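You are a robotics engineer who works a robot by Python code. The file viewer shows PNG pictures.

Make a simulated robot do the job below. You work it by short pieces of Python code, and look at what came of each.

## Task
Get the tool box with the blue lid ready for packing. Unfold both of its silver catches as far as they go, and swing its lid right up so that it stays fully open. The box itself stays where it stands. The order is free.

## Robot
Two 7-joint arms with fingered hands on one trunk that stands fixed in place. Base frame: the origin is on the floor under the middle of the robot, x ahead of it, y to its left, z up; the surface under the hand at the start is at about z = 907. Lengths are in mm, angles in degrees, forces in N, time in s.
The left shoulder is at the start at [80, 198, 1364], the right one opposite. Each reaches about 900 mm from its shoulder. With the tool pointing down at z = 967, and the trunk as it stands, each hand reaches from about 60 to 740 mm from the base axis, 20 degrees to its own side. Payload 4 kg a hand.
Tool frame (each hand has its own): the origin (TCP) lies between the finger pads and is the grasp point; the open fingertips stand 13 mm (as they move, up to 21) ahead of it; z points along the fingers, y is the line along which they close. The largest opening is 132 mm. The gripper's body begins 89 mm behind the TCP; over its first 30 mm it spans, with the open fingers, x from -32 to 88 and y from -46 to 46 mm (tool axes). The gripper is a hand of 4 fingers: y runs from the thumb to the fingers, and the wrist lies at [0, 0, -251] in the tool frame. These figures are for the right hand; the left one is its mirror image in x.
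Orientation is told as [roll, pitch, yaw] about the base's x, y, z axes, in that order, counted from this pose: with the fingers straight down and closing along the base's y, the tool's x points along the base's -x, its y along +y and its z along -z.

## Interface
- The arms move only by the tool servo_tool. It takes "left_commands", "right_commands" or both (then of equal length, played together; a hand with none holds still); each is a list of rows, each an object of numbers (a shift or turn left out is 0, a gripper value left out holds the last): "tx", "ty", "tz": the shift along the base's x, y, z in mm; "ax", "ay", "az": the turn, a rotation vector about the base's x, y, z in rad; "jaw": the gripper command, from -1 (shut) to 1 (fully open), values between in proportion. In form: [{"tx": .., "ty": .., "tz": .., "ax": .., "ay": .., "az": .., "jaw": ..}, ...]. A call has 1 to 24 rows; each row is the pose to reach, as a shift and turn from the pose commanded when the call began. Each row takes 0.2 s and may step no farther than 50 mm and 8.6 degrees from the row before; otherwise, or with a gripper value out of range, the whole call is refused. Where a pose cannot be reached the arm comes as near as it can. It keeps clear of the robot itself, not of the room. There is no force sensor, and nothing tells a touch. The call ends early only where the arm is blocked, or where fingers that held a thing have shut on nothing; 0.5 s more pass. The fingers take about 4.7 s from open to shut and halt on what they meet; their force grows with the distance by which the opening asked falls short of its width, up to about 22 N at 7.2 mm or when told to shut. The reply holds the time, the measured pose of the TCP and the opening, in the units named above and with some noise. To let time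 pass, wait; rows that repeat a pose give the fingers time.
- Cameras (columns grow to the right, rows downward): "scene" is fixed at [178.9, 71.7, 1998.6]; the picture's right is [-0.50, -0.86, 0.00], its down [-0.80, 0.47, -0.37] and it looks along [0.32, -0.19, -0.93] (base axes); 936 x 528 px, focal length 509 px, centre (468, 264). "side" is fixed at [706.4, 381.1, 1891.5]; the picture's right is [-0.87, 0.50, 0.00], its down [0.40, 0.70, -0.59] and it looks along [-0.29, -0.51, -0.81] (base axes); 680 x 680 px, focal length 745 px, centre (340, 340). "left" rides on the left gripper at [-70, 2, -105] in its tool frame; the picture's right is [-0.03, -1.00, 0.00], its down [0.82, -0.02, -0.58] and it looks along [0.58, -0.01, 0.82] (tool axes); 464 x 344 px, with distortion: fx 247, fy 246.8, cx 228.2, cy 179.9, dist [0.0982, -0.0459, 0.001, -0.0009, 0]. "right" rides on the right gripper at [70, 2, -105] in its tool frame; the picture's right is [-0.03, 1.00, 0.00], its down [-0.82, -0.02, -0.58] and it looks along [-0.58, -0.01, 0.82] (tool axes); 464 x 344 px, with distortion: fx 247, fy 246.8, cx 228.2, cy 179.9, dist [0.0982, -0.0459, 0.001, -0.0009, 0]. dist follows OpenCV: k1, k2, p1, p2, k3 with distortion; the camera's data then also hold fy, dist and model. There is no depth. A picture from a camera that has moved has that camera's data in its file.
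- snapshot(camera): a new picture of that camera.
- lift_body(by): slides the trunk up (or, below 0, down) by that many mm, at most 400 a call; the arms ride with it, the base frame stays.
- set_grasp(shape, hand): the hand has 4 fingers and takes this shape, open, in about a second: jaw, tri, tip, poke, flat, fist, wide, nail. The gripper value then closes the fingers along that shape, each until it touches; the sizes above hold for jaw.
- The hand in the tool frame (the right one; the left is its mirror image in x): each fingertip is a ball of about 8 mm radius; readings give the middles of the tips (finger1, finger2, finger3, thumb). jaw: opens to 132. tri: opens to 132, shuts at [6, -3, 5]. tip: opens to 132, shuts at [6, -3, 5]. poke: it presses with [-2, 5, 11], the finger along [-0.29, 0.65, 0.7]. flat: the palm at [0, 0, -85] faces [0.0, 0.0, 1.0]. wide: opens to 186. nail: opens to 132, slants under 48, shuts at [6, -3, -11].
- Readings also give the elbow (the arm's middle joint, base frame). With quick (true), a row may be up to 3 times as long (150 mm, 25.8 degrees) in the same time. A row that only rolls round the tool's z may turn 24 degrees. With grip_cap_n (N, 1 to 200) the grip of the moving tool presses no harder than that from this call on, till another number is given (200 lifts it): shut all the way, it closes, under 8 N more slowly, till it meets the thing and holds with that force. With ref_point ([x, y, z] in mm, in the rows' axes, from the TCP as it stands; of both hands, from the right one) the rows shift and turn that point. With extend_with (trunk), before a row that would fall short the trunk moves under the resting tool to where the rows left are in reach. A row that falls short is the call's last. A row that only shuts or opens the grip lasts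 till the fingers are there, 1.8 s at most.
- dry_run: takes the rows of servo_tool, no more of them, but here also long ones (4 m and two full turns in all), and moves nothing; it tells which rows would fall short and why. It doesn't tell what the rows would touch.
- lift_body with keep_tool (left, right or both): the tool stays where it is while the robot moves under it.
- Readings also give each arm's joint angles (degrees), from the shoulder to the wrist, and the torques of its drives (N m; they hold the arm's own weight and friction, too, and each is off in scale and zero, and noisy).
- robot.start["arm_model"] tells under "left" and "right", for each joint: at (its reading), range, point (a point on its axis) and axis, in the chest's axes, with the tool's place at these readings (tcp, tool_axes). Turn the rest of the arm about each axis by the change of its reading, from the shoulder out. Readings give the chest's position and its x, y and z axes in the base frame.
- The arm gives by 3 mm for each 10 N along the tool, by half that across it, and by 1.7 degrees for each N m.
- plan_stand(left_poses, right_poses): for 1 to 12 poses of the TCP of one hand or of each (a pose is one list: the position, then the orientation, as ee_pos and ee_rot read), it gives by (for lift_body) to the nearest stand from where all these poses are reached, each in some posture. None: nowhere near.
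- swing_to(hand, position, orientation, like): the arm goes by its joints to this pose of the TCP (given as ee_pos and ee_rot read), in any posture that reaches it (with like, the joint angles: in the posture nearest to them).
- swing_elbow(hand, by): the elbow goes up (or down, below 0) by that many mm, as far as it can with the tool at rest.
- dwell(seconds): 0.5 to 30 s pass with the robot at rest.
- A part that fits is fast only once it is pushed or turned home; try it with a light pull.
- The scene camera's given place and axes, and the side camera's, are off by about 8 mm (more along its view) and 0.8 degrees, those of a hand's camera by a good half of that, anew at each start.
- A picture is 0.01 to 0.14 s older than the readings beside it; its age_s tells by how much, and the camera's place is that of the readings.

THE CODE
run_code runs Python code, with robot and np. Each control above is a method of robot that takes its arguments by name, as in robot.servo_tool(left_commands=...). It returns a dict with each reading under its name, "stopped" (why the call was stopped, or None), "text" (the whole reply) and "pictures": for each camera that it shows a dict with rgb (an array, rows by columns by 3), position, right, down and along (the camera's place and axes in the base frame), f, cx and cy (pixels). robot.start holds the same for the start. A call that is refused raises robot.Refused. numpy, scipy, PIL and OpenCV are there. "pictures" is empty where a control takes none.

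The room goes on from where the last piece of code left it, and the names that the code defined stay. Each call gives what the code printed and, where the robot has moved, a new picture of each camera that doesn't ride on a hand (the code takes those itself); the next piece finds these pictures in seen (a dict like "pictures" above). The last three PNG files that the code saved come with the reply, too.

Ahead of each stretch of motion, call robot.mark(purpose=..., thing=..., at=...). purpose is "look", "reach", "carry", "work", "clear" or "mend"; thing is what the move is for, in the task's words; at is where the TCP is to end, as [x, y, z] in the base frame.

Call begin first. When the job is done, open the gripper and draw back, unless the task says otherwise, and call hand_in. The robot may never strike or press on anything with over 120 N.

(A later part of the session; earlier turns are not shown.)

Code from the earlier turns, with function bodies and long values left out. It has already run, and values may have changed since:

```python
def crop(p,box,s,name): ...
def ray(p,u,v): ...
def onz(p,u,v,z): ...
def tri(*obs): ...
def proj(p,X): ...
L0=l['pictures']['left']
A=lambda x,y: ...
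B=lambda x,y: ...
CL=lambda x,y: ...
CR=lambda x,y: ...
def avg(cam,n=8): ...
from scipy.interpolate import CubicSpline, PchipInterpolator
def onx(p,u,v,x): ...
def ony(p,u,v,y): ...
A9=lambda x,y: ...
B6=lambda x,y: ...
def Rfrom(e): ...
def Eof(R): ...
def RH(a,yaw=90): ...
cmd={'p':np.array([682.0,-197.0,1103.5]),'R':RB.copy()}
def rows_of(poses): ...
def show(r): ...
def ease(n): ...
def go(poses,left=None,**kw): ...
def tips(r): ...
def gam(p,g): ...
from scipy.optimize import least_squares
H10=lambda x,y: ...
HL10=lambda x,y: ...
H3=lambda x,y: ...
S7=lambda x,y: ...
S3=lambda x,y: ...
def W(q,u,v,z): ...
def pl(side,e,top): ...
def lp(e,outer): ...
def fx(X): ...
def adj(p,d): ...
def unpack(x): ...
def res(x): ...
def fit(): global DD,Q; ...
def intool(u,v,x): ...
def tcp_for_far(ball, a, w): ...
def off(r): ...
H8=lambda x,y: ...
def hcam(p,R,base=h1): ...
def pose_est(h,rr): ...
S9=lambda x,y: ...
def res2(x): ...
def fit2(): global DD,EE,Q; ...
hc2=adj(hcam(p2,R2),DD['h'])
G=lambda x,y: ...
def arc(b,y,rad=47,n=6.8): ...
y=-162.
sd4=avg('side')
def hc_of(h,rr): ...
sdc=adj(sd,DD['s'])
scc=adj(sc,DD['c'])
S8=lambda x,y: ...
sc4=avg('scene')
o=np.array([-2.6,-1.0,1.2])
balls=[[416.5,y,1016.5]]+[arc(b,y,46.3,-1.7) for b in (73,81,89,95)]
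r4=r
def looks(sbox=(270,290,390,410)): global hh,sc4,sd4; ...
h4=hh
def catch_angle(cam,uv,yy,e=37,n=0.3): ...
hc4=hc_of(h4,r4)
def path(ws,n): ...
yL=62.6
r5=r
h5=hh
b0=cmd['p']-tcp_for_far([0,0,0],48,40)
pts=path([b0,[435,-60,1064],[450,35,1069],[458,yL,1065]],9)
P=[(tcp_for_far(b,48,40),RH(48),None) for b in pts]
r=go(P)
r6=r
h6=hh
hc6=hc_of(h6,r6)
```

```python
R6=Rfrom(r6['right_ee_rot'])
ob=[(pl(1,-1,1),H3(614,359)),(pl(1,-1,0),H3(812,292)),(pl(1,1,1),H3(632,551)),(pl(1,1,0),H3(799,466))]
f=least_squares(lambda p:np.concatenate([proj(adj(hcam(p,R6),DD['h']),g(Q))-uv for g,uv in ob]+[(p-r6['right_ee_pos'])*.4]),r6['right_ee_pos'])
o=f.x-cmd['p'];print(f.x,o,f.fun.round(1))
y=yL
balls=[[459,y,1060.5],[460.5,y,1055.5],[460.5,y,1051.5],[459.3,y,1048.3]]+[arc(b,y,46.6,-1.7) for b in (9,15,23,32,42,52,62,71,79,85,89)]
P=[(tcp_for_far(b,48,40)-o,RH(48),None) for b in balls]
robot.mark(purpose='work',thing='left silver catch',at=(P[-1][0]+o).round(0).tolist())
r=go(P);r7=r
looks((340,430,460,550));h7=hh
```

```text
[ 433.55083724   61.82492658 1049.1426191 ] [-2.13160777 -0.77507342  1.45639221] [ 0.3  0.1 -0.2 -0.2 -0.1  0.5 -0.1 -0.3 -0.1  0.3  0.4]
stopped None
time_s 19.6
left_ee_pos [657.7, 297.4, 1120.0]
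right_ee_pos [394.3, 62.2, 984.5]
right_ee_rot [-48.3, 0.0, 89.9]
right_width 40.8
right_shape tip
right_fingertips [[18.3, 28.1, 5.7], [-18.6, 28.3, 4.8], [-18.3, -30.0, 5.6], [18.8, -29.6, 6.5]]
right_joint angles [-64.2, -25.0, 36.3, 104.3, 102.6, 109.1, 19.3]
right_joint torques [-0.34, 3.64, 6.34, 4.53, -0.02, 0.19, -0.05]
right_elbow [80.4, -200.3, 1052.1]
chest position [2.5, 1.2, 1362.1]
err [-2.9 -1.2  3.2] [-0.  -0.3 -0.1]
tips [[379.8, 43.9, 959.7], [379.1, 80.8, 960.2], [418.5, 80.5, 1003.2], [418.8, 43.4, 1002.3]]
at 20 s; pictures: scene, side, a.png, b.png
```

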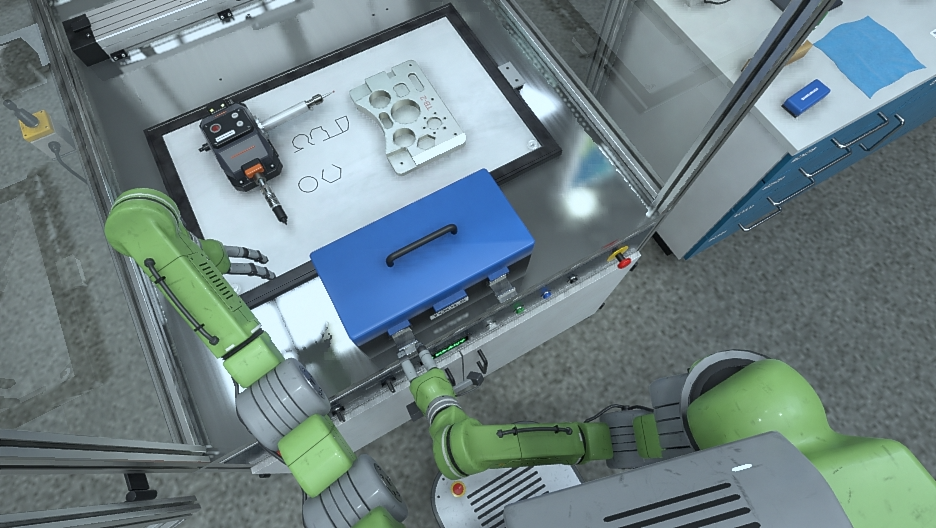

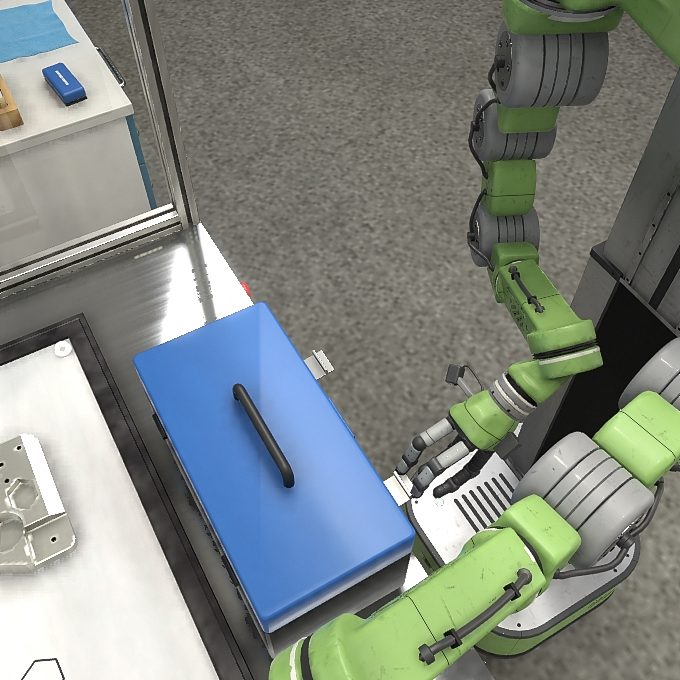

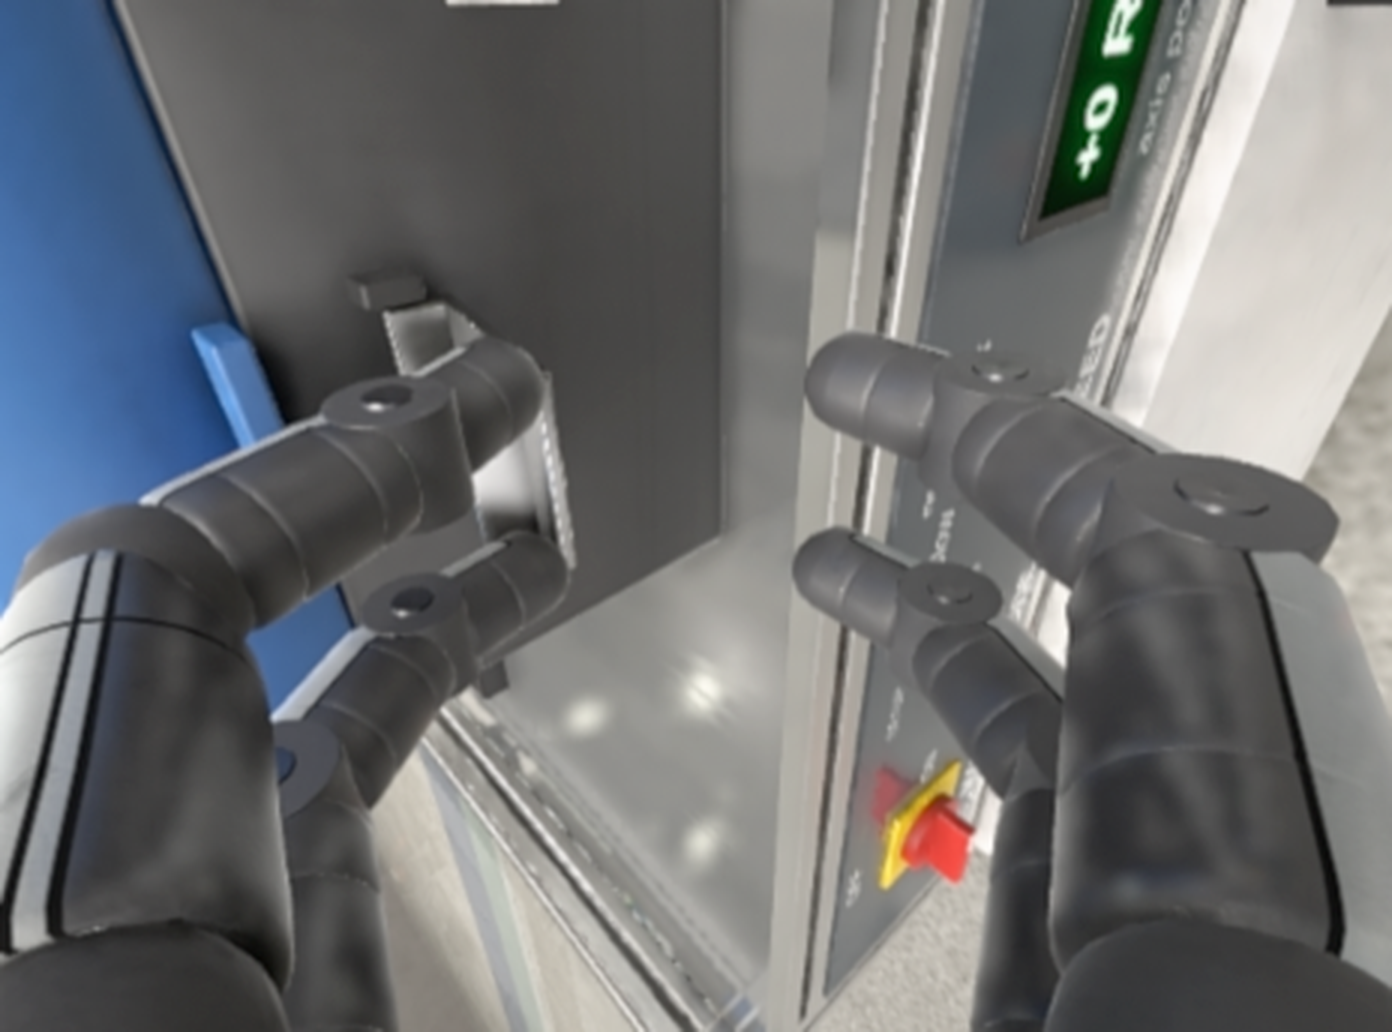

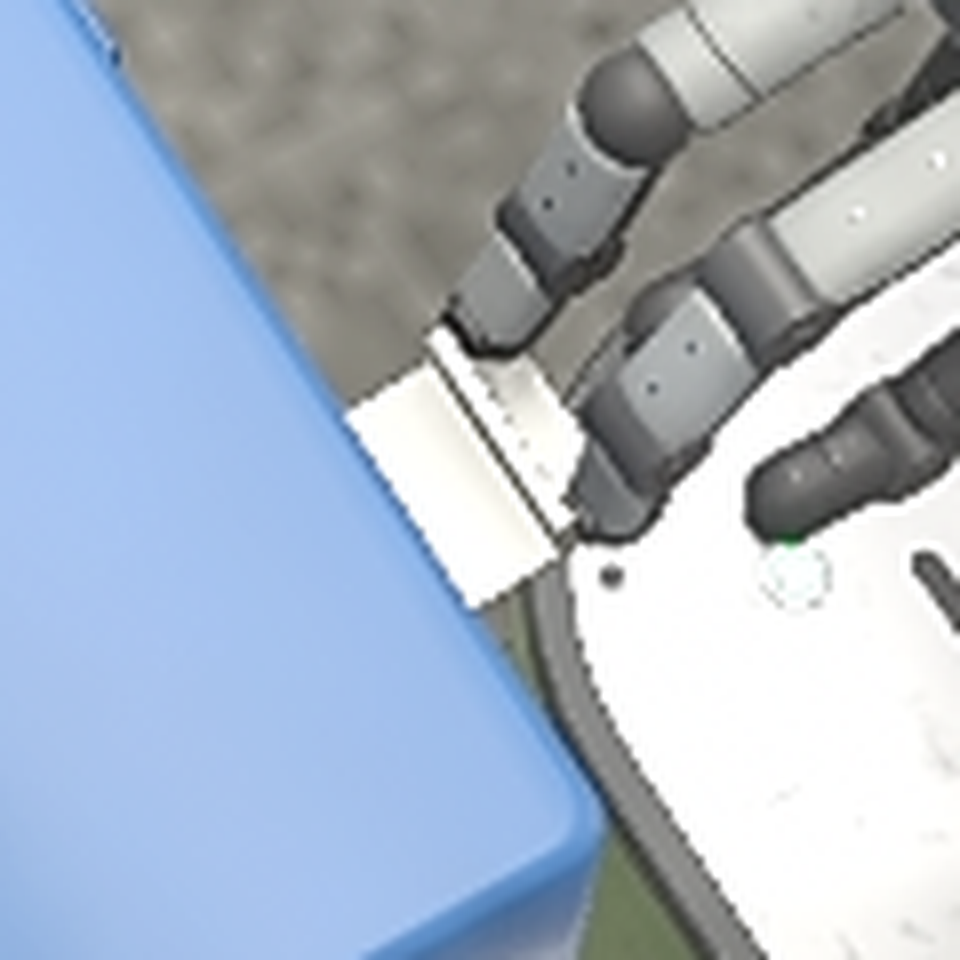

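```python
S8b=lambda x,y:(340+x/8-.5,430+y/8-.5)
hc7=hc_of(h7,r7)
print(catch_angle(sdc,S8b(435,332),42.5),catch_angle(hc7,H3(577,567),82.7,46.5,-12.2))
print('lip bottom',ony(hc2,*H3(708,692),-85),ony(hc2,*H3(668,668),-85),'seam',onx(hc2,*H3(648,150),Q['x0']),onx(hc7,*H3(170,140),Q['x0']))
hc5=hc_of(h5,r5)
print('seam',onx(hc5,*H3(405,100),Q['x0']),'lip',ony(hc5,*H3(549,798),-14.4),ony(hc5,*H3(565,790),-14.4))
LH=np.array([671.,1025.5]);yM=-49.7;Wd=18
def lidpt(th,x,z,yy=yM):
    t=np.radians(th);dx,dz=x-LH[0],z-LH[1]
    return np.array([LH[0]+dx*np.cos(t)+dz*np.sin(t),yy,LH[1]-dx*np.sin(t)+dz*np.cos(t)])
def lidpose(th,a,w=Wd,xf=459.0,zn=1018.5):
    s=w+15.6;rel=np.radians(th-(90-a))
    mid=lidpt(th,xf+s/2*np.sin(rel),zn+s/2*np.cos(rel))
    return mid-RH(a)@np.array([0,0,5.])
o=np.array([-2.3,-.8,1.3])
for aend in (15,20,25):
    P=[(tcp_for_far([416,yL,1030],48,40)-o,RH(48),None),(np.array([410,-20,1032.]),RH(75),None),(lidpose(0,90)-o,RH(90),None)]
    P+=[(lidpose(t,a)-o,RH(a),None) for t,a in((20,79),(40,66),(60,51),(80,35),(90,aend+6),(100,aend),(105,aend),(110,aend),(115,aend),(120,aend))]
    print(aend,robot.dry_run(right_commands=rows_of(P))['text'])
lh=avg('left');crop(gam(lh,.6),(0,0,464,344),3,'a.png')
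crop(gam(sd4,.55),(200,530,300,670),8,'b.png')
crop(gam(L0,.5),(250,50,464,200),6,'c.png')
```

```text
(86.7, array([0.9, 0. ])) (84.3, array([-0.4, -0.6]))
lip bottom [ 454.8  -85.  1027.2] [ 468.4  -85.  1029.1] seam [ 469.2 -207.4 1025.7] [ 469.2   12.2 1023.2]
seam [ 469.2 -197.2 1025.6] lip [ 456.2  -14.4 1033. ] [ 455.2  -14.4 1027.9]
15 right hand would fall short: row 13 (row 13: the arm is stretched; short by 5.0 mm and 0.0 degrees; the last pose is in reach with the trunk moved by 50.0 mm; with extend_with the robot looks for a place from which the rows are in reach)
right fingertips at the last pose, as now bent (base frame): [[749.0, -68.0, 1188.0], [750.0, -32.0, 1188.0], [806.0, -32.0, 1202.0], [805.0, -69.0, 1202.0]]
20 every row is in reach
right fingertips at the last pose, as now bent (base frame): [[749.0, -68.0, 1186.0], [749.0, -32.0, 1186.0], [804.0, -32.0, 1204.0], [803.0, -69.0, 1204.0]]
25 every row is in reach
right fingertips at the last pose, as now bent (base frame): [[748.0, -68.0, 1183.0], [748.0, -32.0, 1183.0], [801.0, -32.0, 1207.0], [800.0, -69.0, 1206.0]]
at 20 s; pictures: scene, side, a.png, b.png, c.png
```

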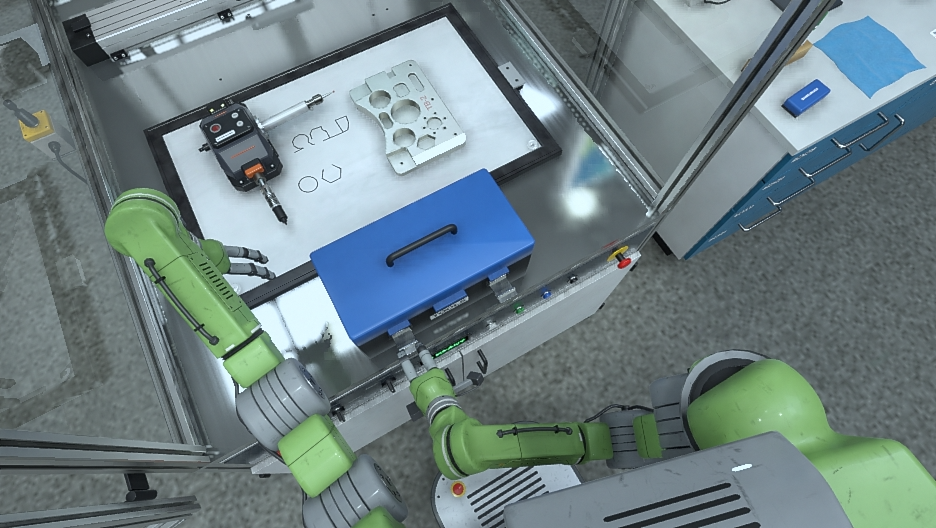

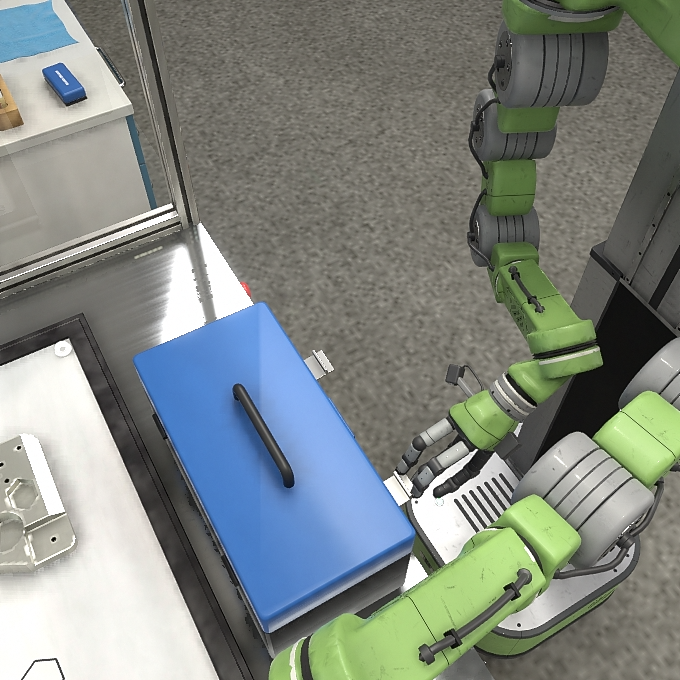

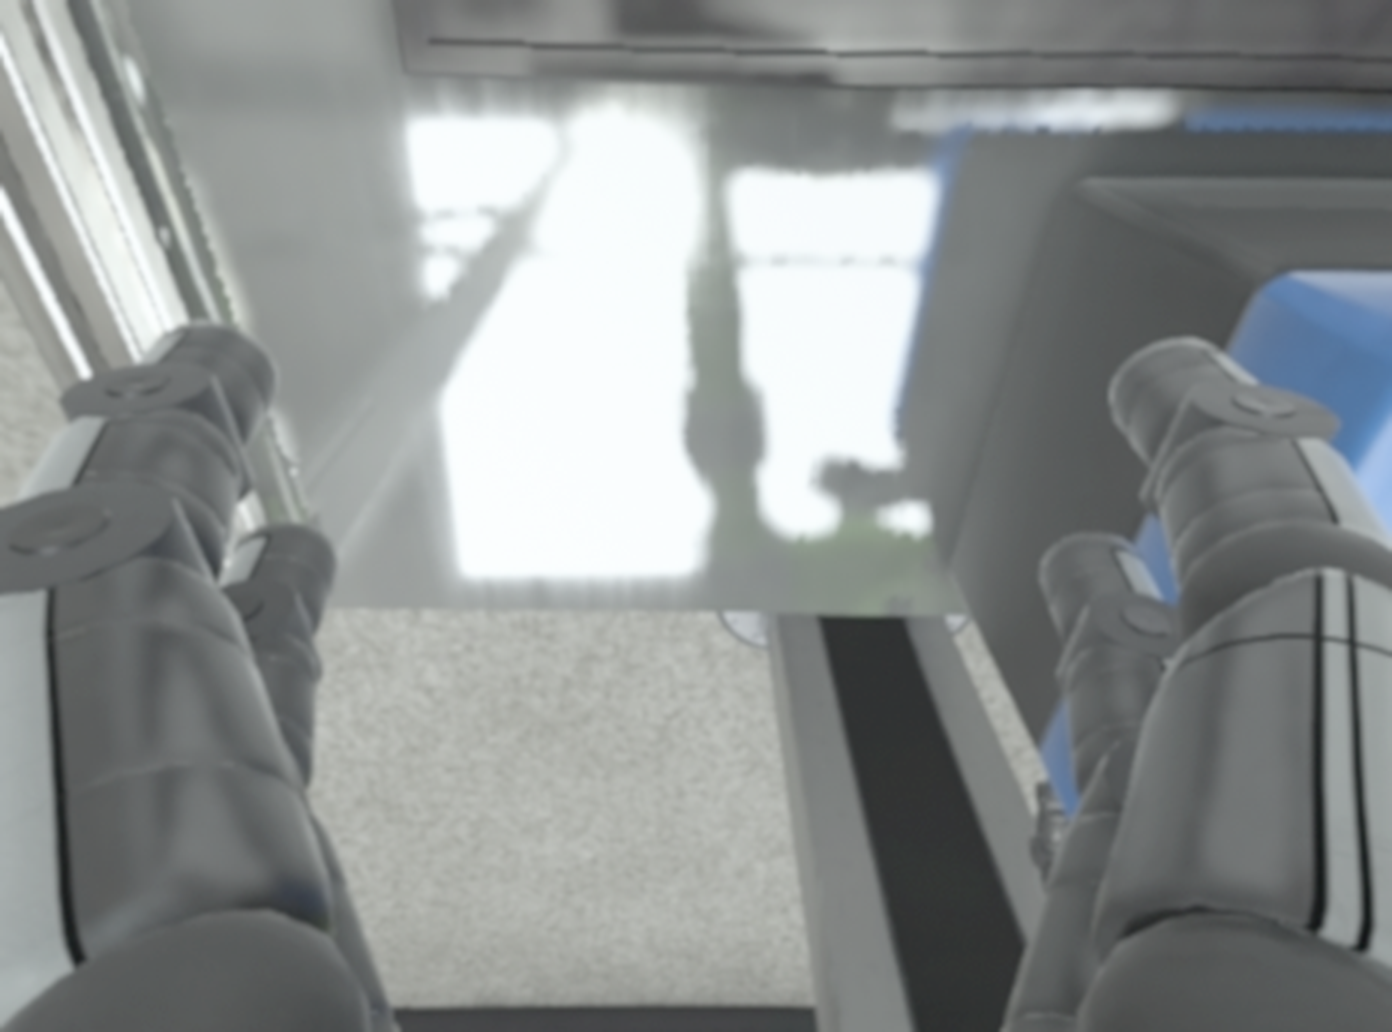

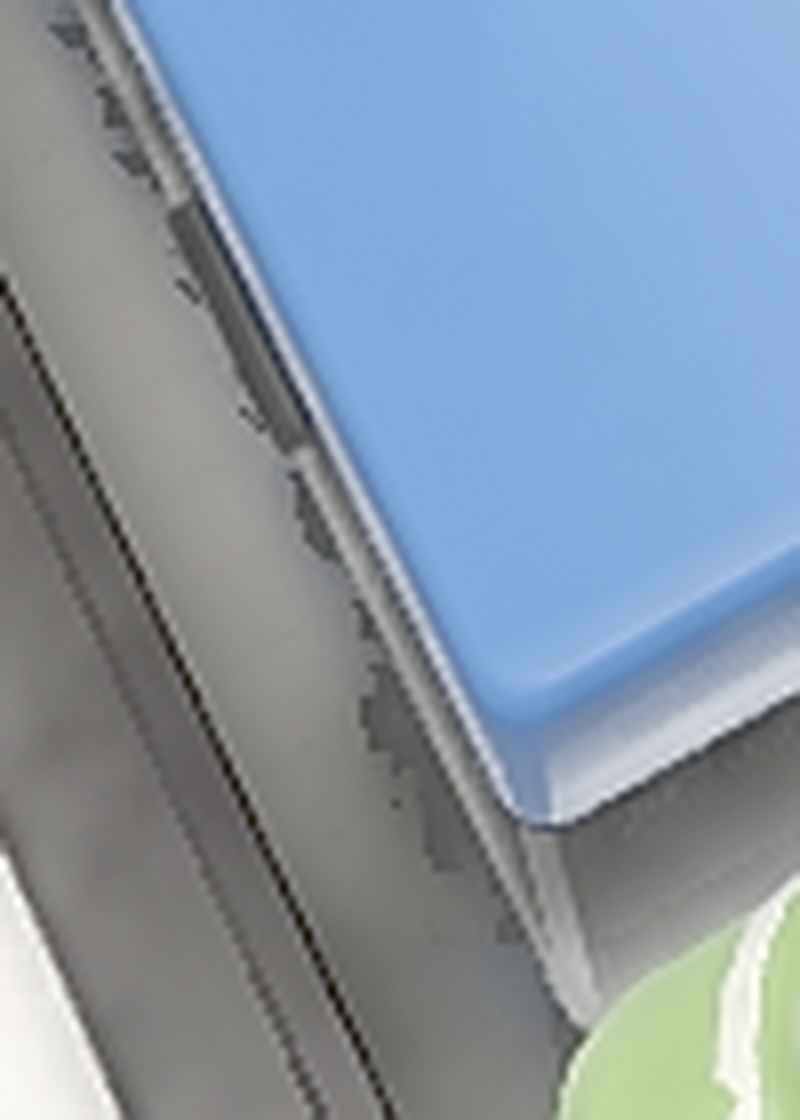

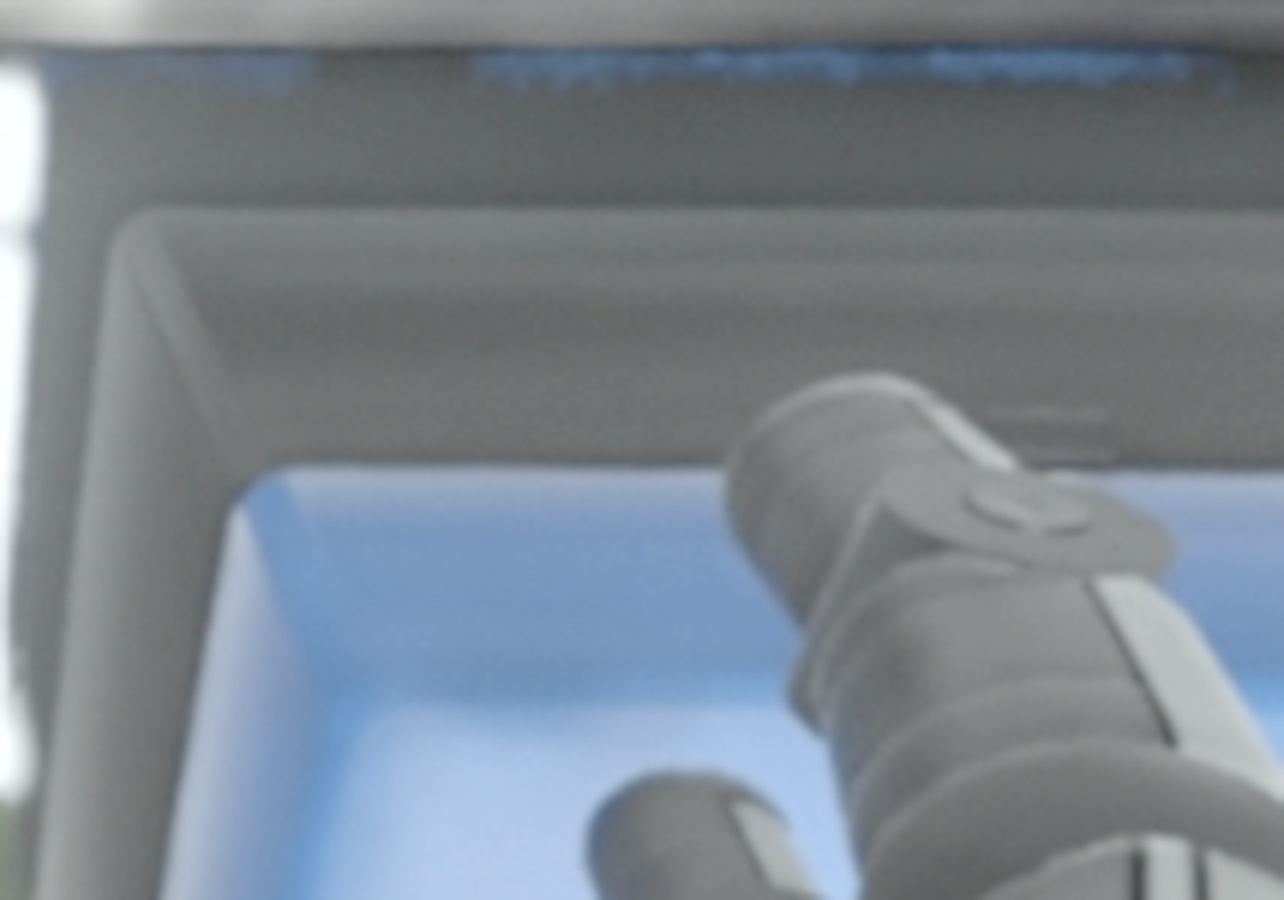

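```python
print('handle',tri((scc,*A(403,457)[1:]),(sdc,*B(477,612)[1:])),tri((scc,*A(657,327)[1:]),(sdc,*B(323,350)[1:])))
S8c=lambda x,y:(200+x/8-.5,530+y/8-.5)
print('back seam',onz(sdc,*S8c(400,590),1025.5),onz(sdc,*S8c(150,90),1025.5),'block',onz(sdc,*S8c(225,330),1024))
def midpose(m,a): return np.array(m)-RH(a)@np.array([0,0,5.])
m0=cmd['p']+o+RH(48)@np.array([0,0,5.])
ws=[[*m0,48],[m0[0]-2,yL,m0[2]+24,49],[400,35,1025,59],[412,-20,1030,78],[435,yM,1030.5,89],[458.3,yM,1030.5,90]]
pts=path(ws,15)
P=[(midpose(q[:3],q[3])-o,RH(q[3]),Wd if i>=4 else None) for i,q in enumerate(pts)]
print(pts.round(1))
print(robot.dry_run(right_commands=rows_of(P))['text'])
robot.mark(purpose='reach',thing='blue lid',at=(P[-1][0]+o).round(0).tolist())
r=go(P)
if r['stopped'] and 'left the tool' in r['stopped']:
    cmd['p']=np.array(r['right_ee_pos'])-o;cmd['R']=Rfrom(r['right_ee_rot'])
    k=int(np.argmin([np.linalg.norm(p[0]-cmd['p']) for p in P]))
    r=go(P[k+1:-1])
r8=r
looks((300,350,420,470));h8=hh
hc8=hc_of(h8,r8)
print([(proj(hc8,lp(e,t)(Q))*3+1.5).round(0) for e in(-1,1) for t in (1,0)])
```

```text
handle (array([ 569.6,   20.6, 1076.3]), [0.5, 0.5]) (array([ 570.5, -121.1, 1076.1]), [0.3, 0.3])
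back seam [ 669.34864247  109.64841483 1025.5       ] [ 669.92676336   23.23934152 1025.5       ] block [ 675.38997476   61.91967395 1024.        ]
[[ 397.7   62.6  986.3   48.1]
 [ 396.9   62.6  994.7   48.4]
 [ 396.6   62.6 1003.4   49. ]
 [ 397.2   57.5 1012.6   51.2]
 [ 398.7   45.  1021.4   55.5]
 [ 400.6   31.2 1025.7   60.3]
 [ 403.1   15.6 1027.7   65.7]
 [ 406.6   -1.6 1029.2   71.6]
 [ 411.   -17.2 1029.9   77. ]
 [ 417.1  -31.3 1030.2   82. ]
 [ 425.6  -44.2 1030.4   86.6]
 [ 434.5  -49.7 1030.5   88.9]
 [ 443.1  -49.7 1030.5   89.6]
 [ 451.4  -49.7 1030.5   89.9]
 [ 458.3  -49.7 1030.5   90. ]]
every row is in reach
right fingertips at the last pose, as now bent (base frame): [[459.0, -68.0, 1002.0], [460.0, -32.0, 1002.0], [461.0, -32.0, 1060.0], [461.0, -69.0, 1059.0]]
stopped None
time_s 23.1
left_ee_pos [659.1, 296.2, 1119.8]
right_ee_pos [453.7, -49.6, 1031.5]
right_ee_rot [-89.9, 0.0, 90.1]
right_width 18.3
right_shape tip
right_fingertips [[18.3, 17.2, 5.3], [-18.5, 17.0, 5.5], [-17.7, -16.4, 5.9], [18.9, -16.7, 5.3]]
right_joint angles [-50.6, -35.5, 16.9, 110.8, 75.9, 59.2, 71.4]
right_joint torques [-0.48, 1.17, 6.21, 7.14, -0.85, -0.3, -0.08]
right_elbow [4.9, -287.0, 1053.3]
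chest position [2.9, 0.6, 1361.4]
err [-1.9 -0.7  2.3] [-0.   0.1  0.1]
tips [[459.0, -67.9, 1014.3], [459.1, -31.1, 1014.5], [459.6, -31.9, 1047.9], [459.1, -68.5, 1048.2]]
[array([660., 285.]), array([663., 258.]), array([677., 650.]), array([678., 604.])]
at 23 s; pictures: scene, side, a.png, b.png
```

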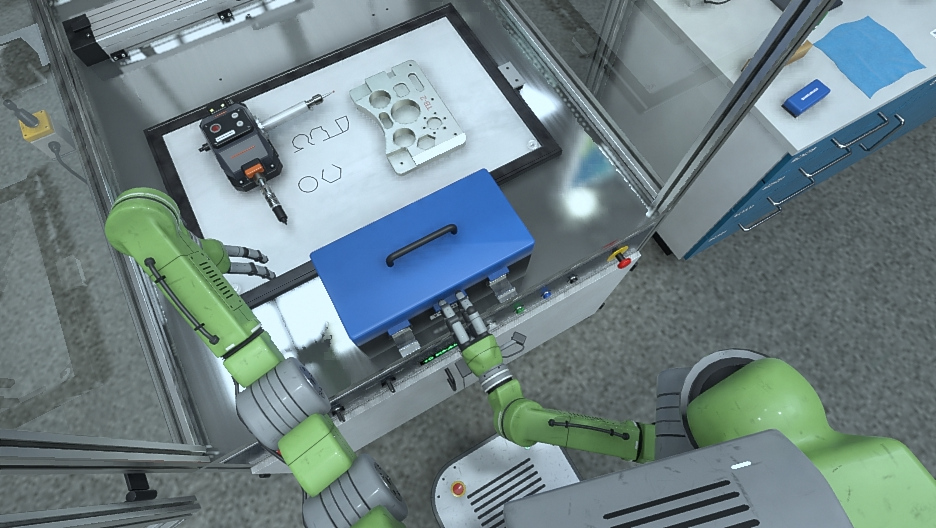

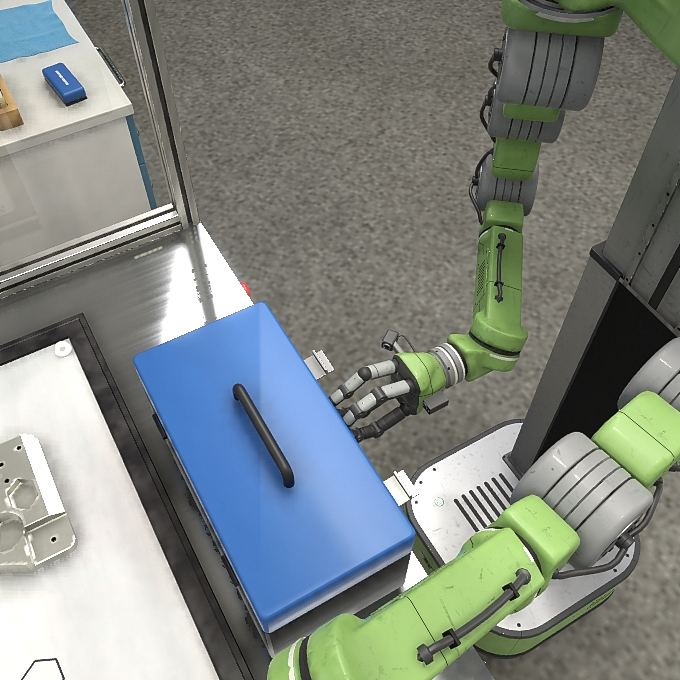

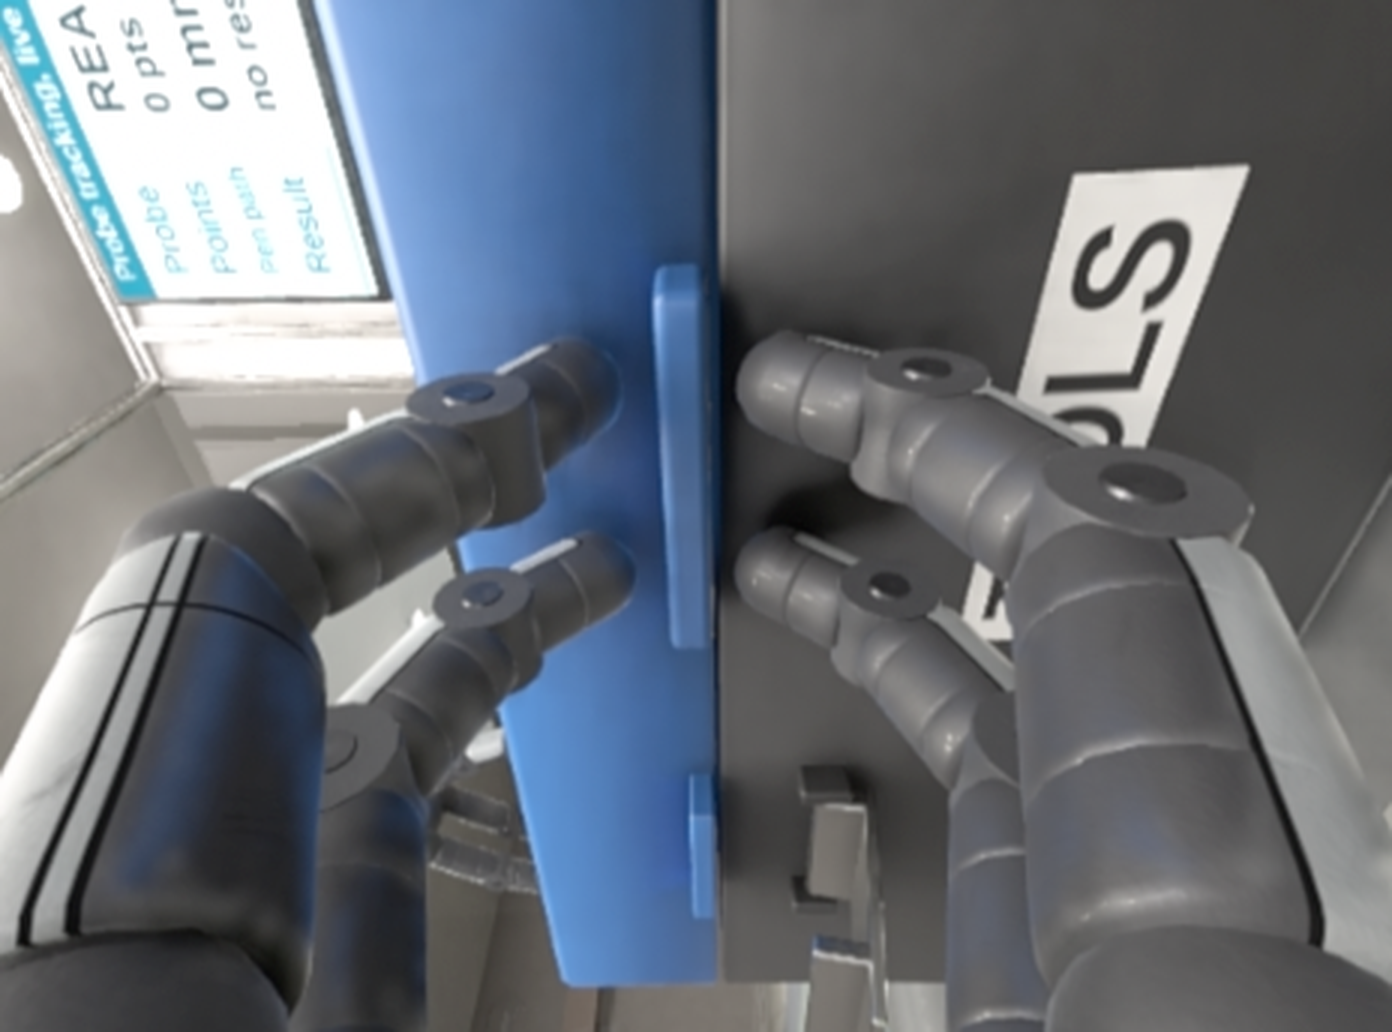

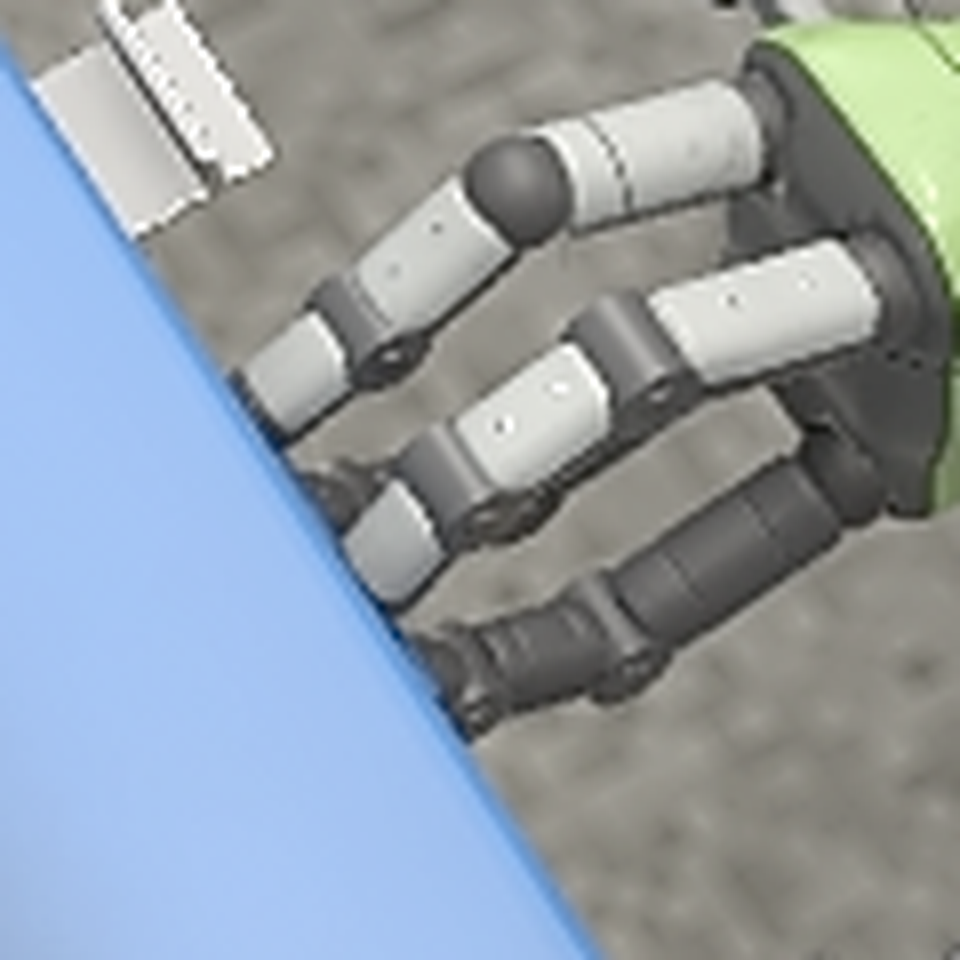

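```python
LH=np.array([673.5,1025.])
o=np.array([-1.9,-.7,1.8])
aof=PchipInterpolator([0,20,50,80,90,100,105,115],[90,78,58,34,26,18.5,16,15])
ths=[0,2,5,9,14,19,25,31,37,43,48,52]
P=[(lidpose(t,float(aof(t)),xf=459.5)-o*(1-t/120),RH(float(aof(t))),None) for t in ths]
print(robot.dry_run(right_commands=rows_of(P))['text'])
robot.mark(purpose='work',thing='blue lid',at=(P[-1][0]).round(0).tolist())
r=go(P);r9=r
looks((180,300,330,450));h9=hh
hc9=hc_of(h9,r9)
print([(proj(hc9,lidpt(52,x,1033,yy))*3+1.5).round(0) for yy in(-85,-14.4) for x in (455.2,469.2)])
```

```text
every row is in reach
right fingertips at the last pose, as now bent (base frame): [[543.0, -69.0, 1181.0], [543.0, -33.0, 1181.0], [562.0, -33.0, 1209.0], [562.0, -70.0, 1209.0]]
stopped None
time_s 26.0
left_ee_pos [660.0, 296.6, 1117.8]
right_ee_pos [547.5, -50.4, 1197.1]
right_ee_rot [-56.2, -0.1, 90.3]
right_width 18.2
right_shape tip
right_fingertips [[18.3, 17.2, 5.3], [-18.5, 17.0, 5.5], [-17.7, -16.4, 5.9], [18.9, -16.7, 5.3]]
right_joint angles [-29.7, -22.0, 67.6, 97.8, 120.1, 110.5, -18.6]
right_joint torques [-1.0, 7.95, 10.83, 5.83, -0.34, -0.92, -0.03]
right_elbow [152.0, -158.6, 1115.4]
chest position [4.6, 2.0, 1362.3]
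err [-1.9 -1.1  0.1] [0.1  0.33 0.3 ]
tips [[542.4, -68.7, 1179.8], [542.5, -31.9, 1179.9], [561.4, -32.6, 1207.5], [561.3, -69.2, 1208.0]]
[array([657., 303.]), array([689., 273.]), array([675., 674.]), array([697., 627.])]
at 26 s; pictures: scene, side, a.png, b.png
```

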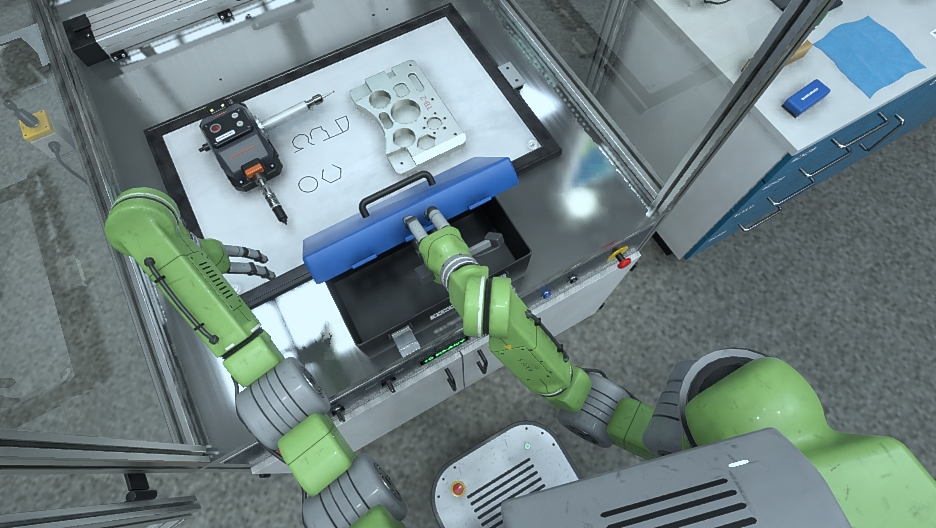

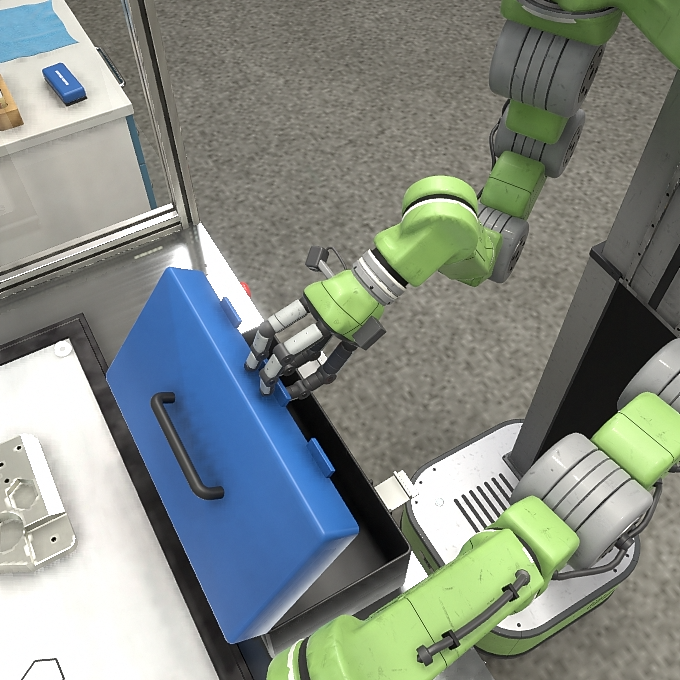

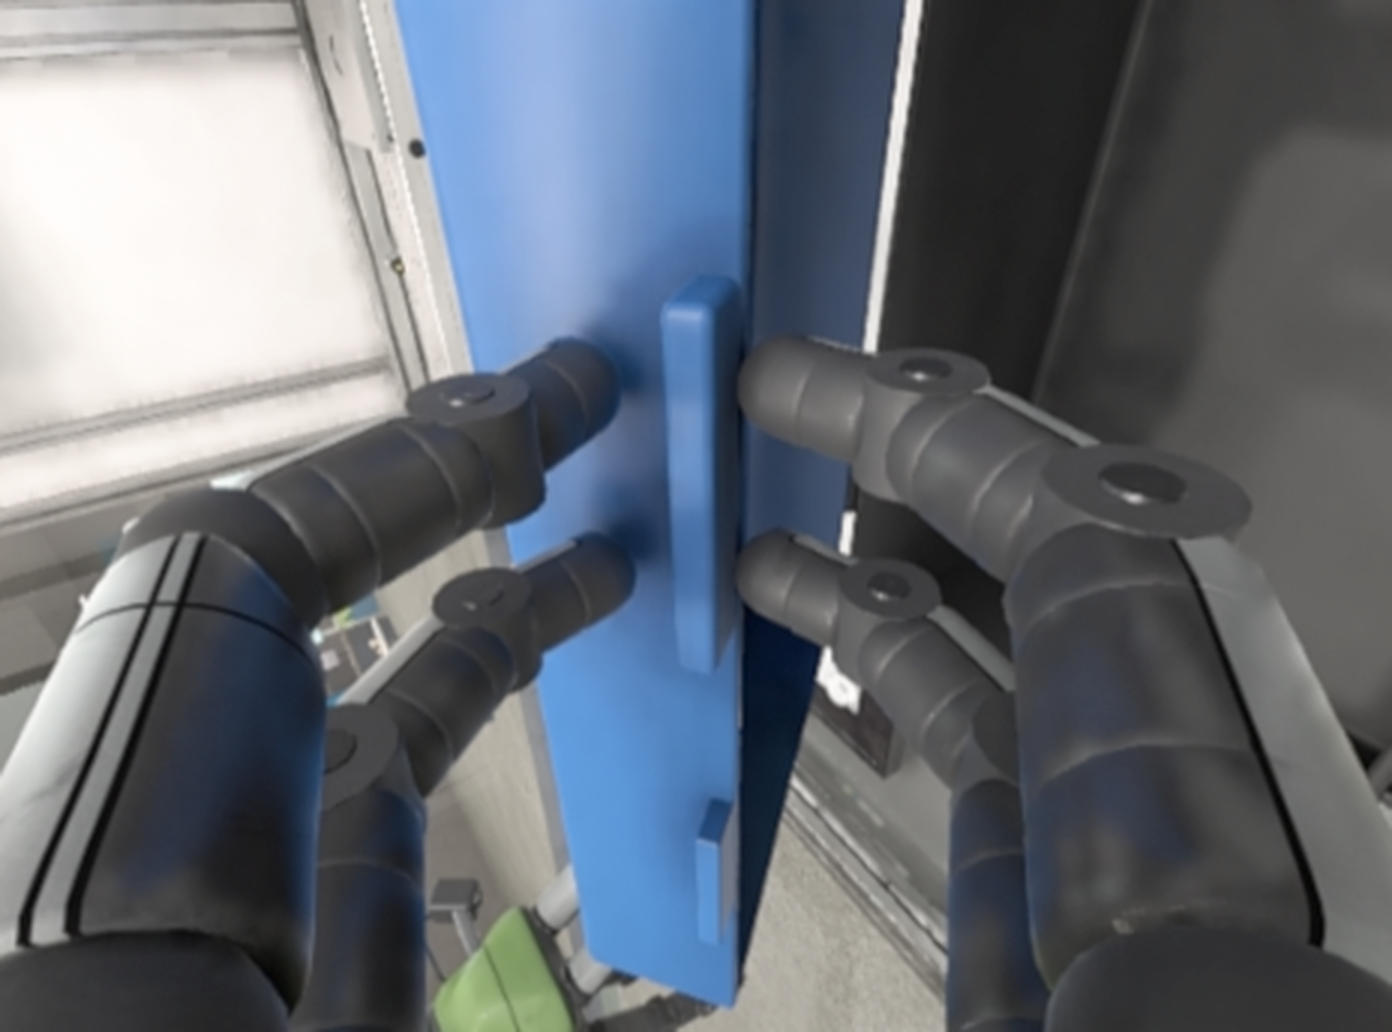

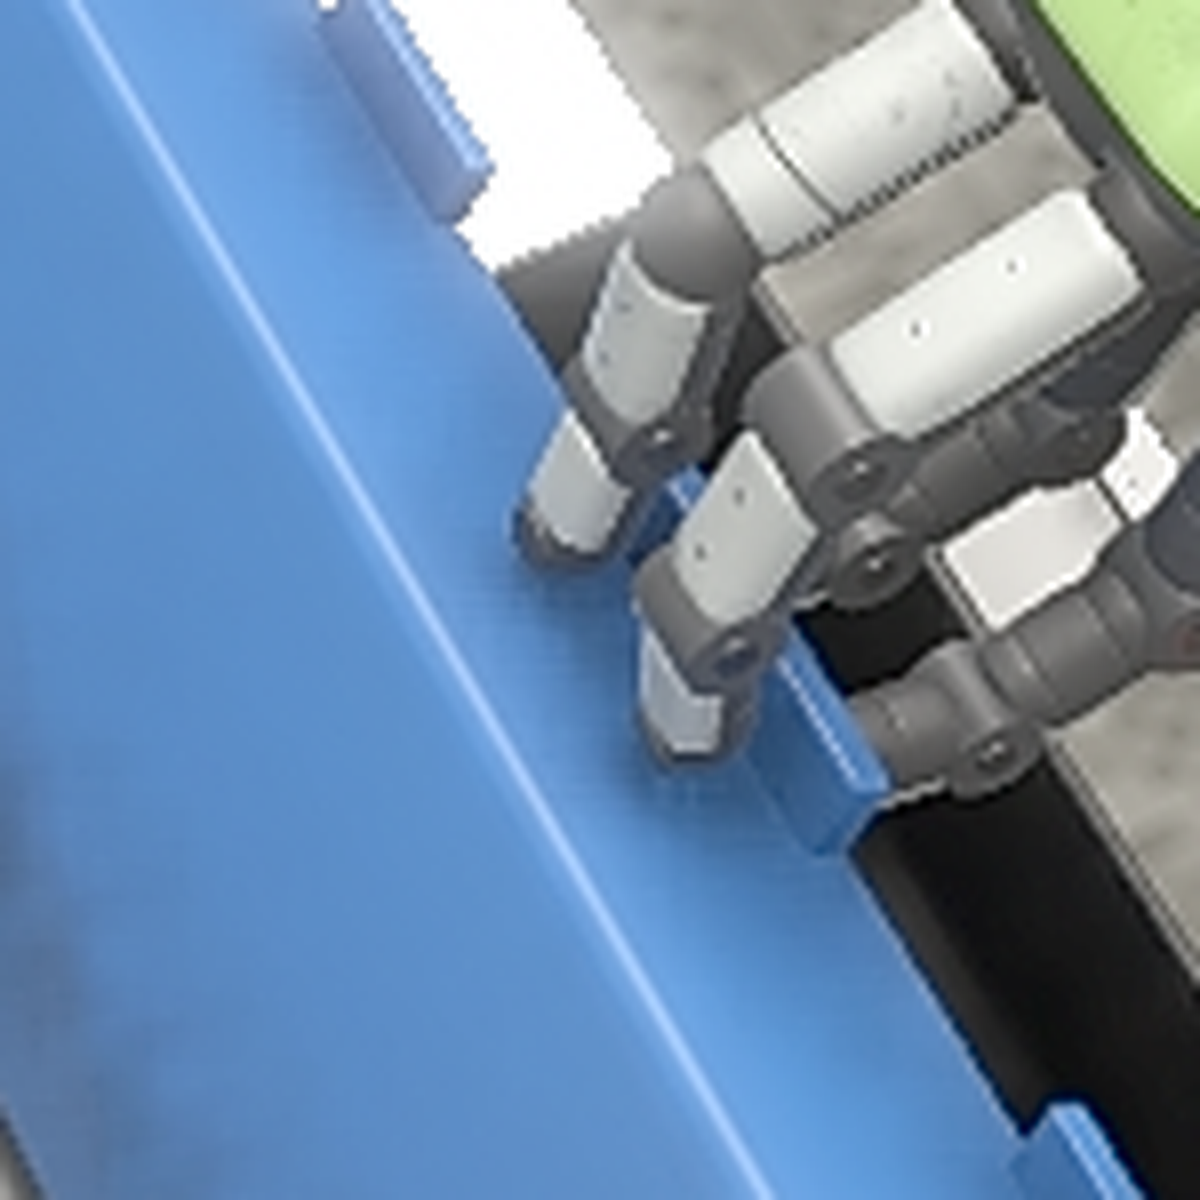

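```python
o=np.array([-2.0,-1.0,0.8])
ths=[55,60,66,72,78,84,89,92,94]
P=[(lidpose(t,float(aof(t)),xf=459)-o*(1-(t-52)/70),RH(float(aof(t))),None) for t in ths]
print(robot.dry_run(right_commands=rows_of(P))['text'])
robot.mark(purpose='work',thing='blue lid',at=(P[-1][0]).round(0).tolist())
r=go(P);r10=r
looks((40,340,190,490));h10=hh
hc10=hc_of(h10,r10)
print([(proj(hc10,lidpt(94,x,1033,yy))*3+1.5).round(0) for yy in(-85,-14.4) for x in (455.2,469.2)])
```

```text
every row is in reach
right fingertips at the last pose, as now bent (base frame): [[680.0, -69.0, 1224.0], [681.0, -33.0, 1224.0], [712.0, -33.0, 1238.0], [712.0, -70.0, 1238.0]]
stopped None
time_s 28.4
left_ee_pos [660.2, 296.6, 1117.7]
right_ee_pos [694.0, -50.5, 1235.4]
right_ee_rot [-22.7, 0.0, 89.7]
right_width 17.8
right_shape tip
right_fingertips [[18.3, 17.2, 5.3], [-18.6, 16.4, 5.7], [-18.0, -18.3, 4.6], [19.5, -17.9, 4.4]]
right_joint angles [-16.0, 43.0, 57.0, 29.4, 122.0, 136.6, -38.4]
right_joint torques [-1.46, 19.6, 12.56, 6.53, 0.14, -0.11, -0.02]
right_elbow [344.6, -123.7, 1302.7]
chest position [5.2, 1.2, 1361.5]
err [-1.3 -1.2  0.3] [ 0.    0.11 -0.3 ]
tips [[680.1, -68.7, 1223.9], [681.2, -31.8, 1223.8], [712.8, -32.6, 1238.2], [712.1, -70.1, 1238.2]]
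[array([641., 306.]), array([688., 277.]), array([666., 680.]), array([698., 634.])]
at 28 s; pictures: scene, side, a.png, b.png
```

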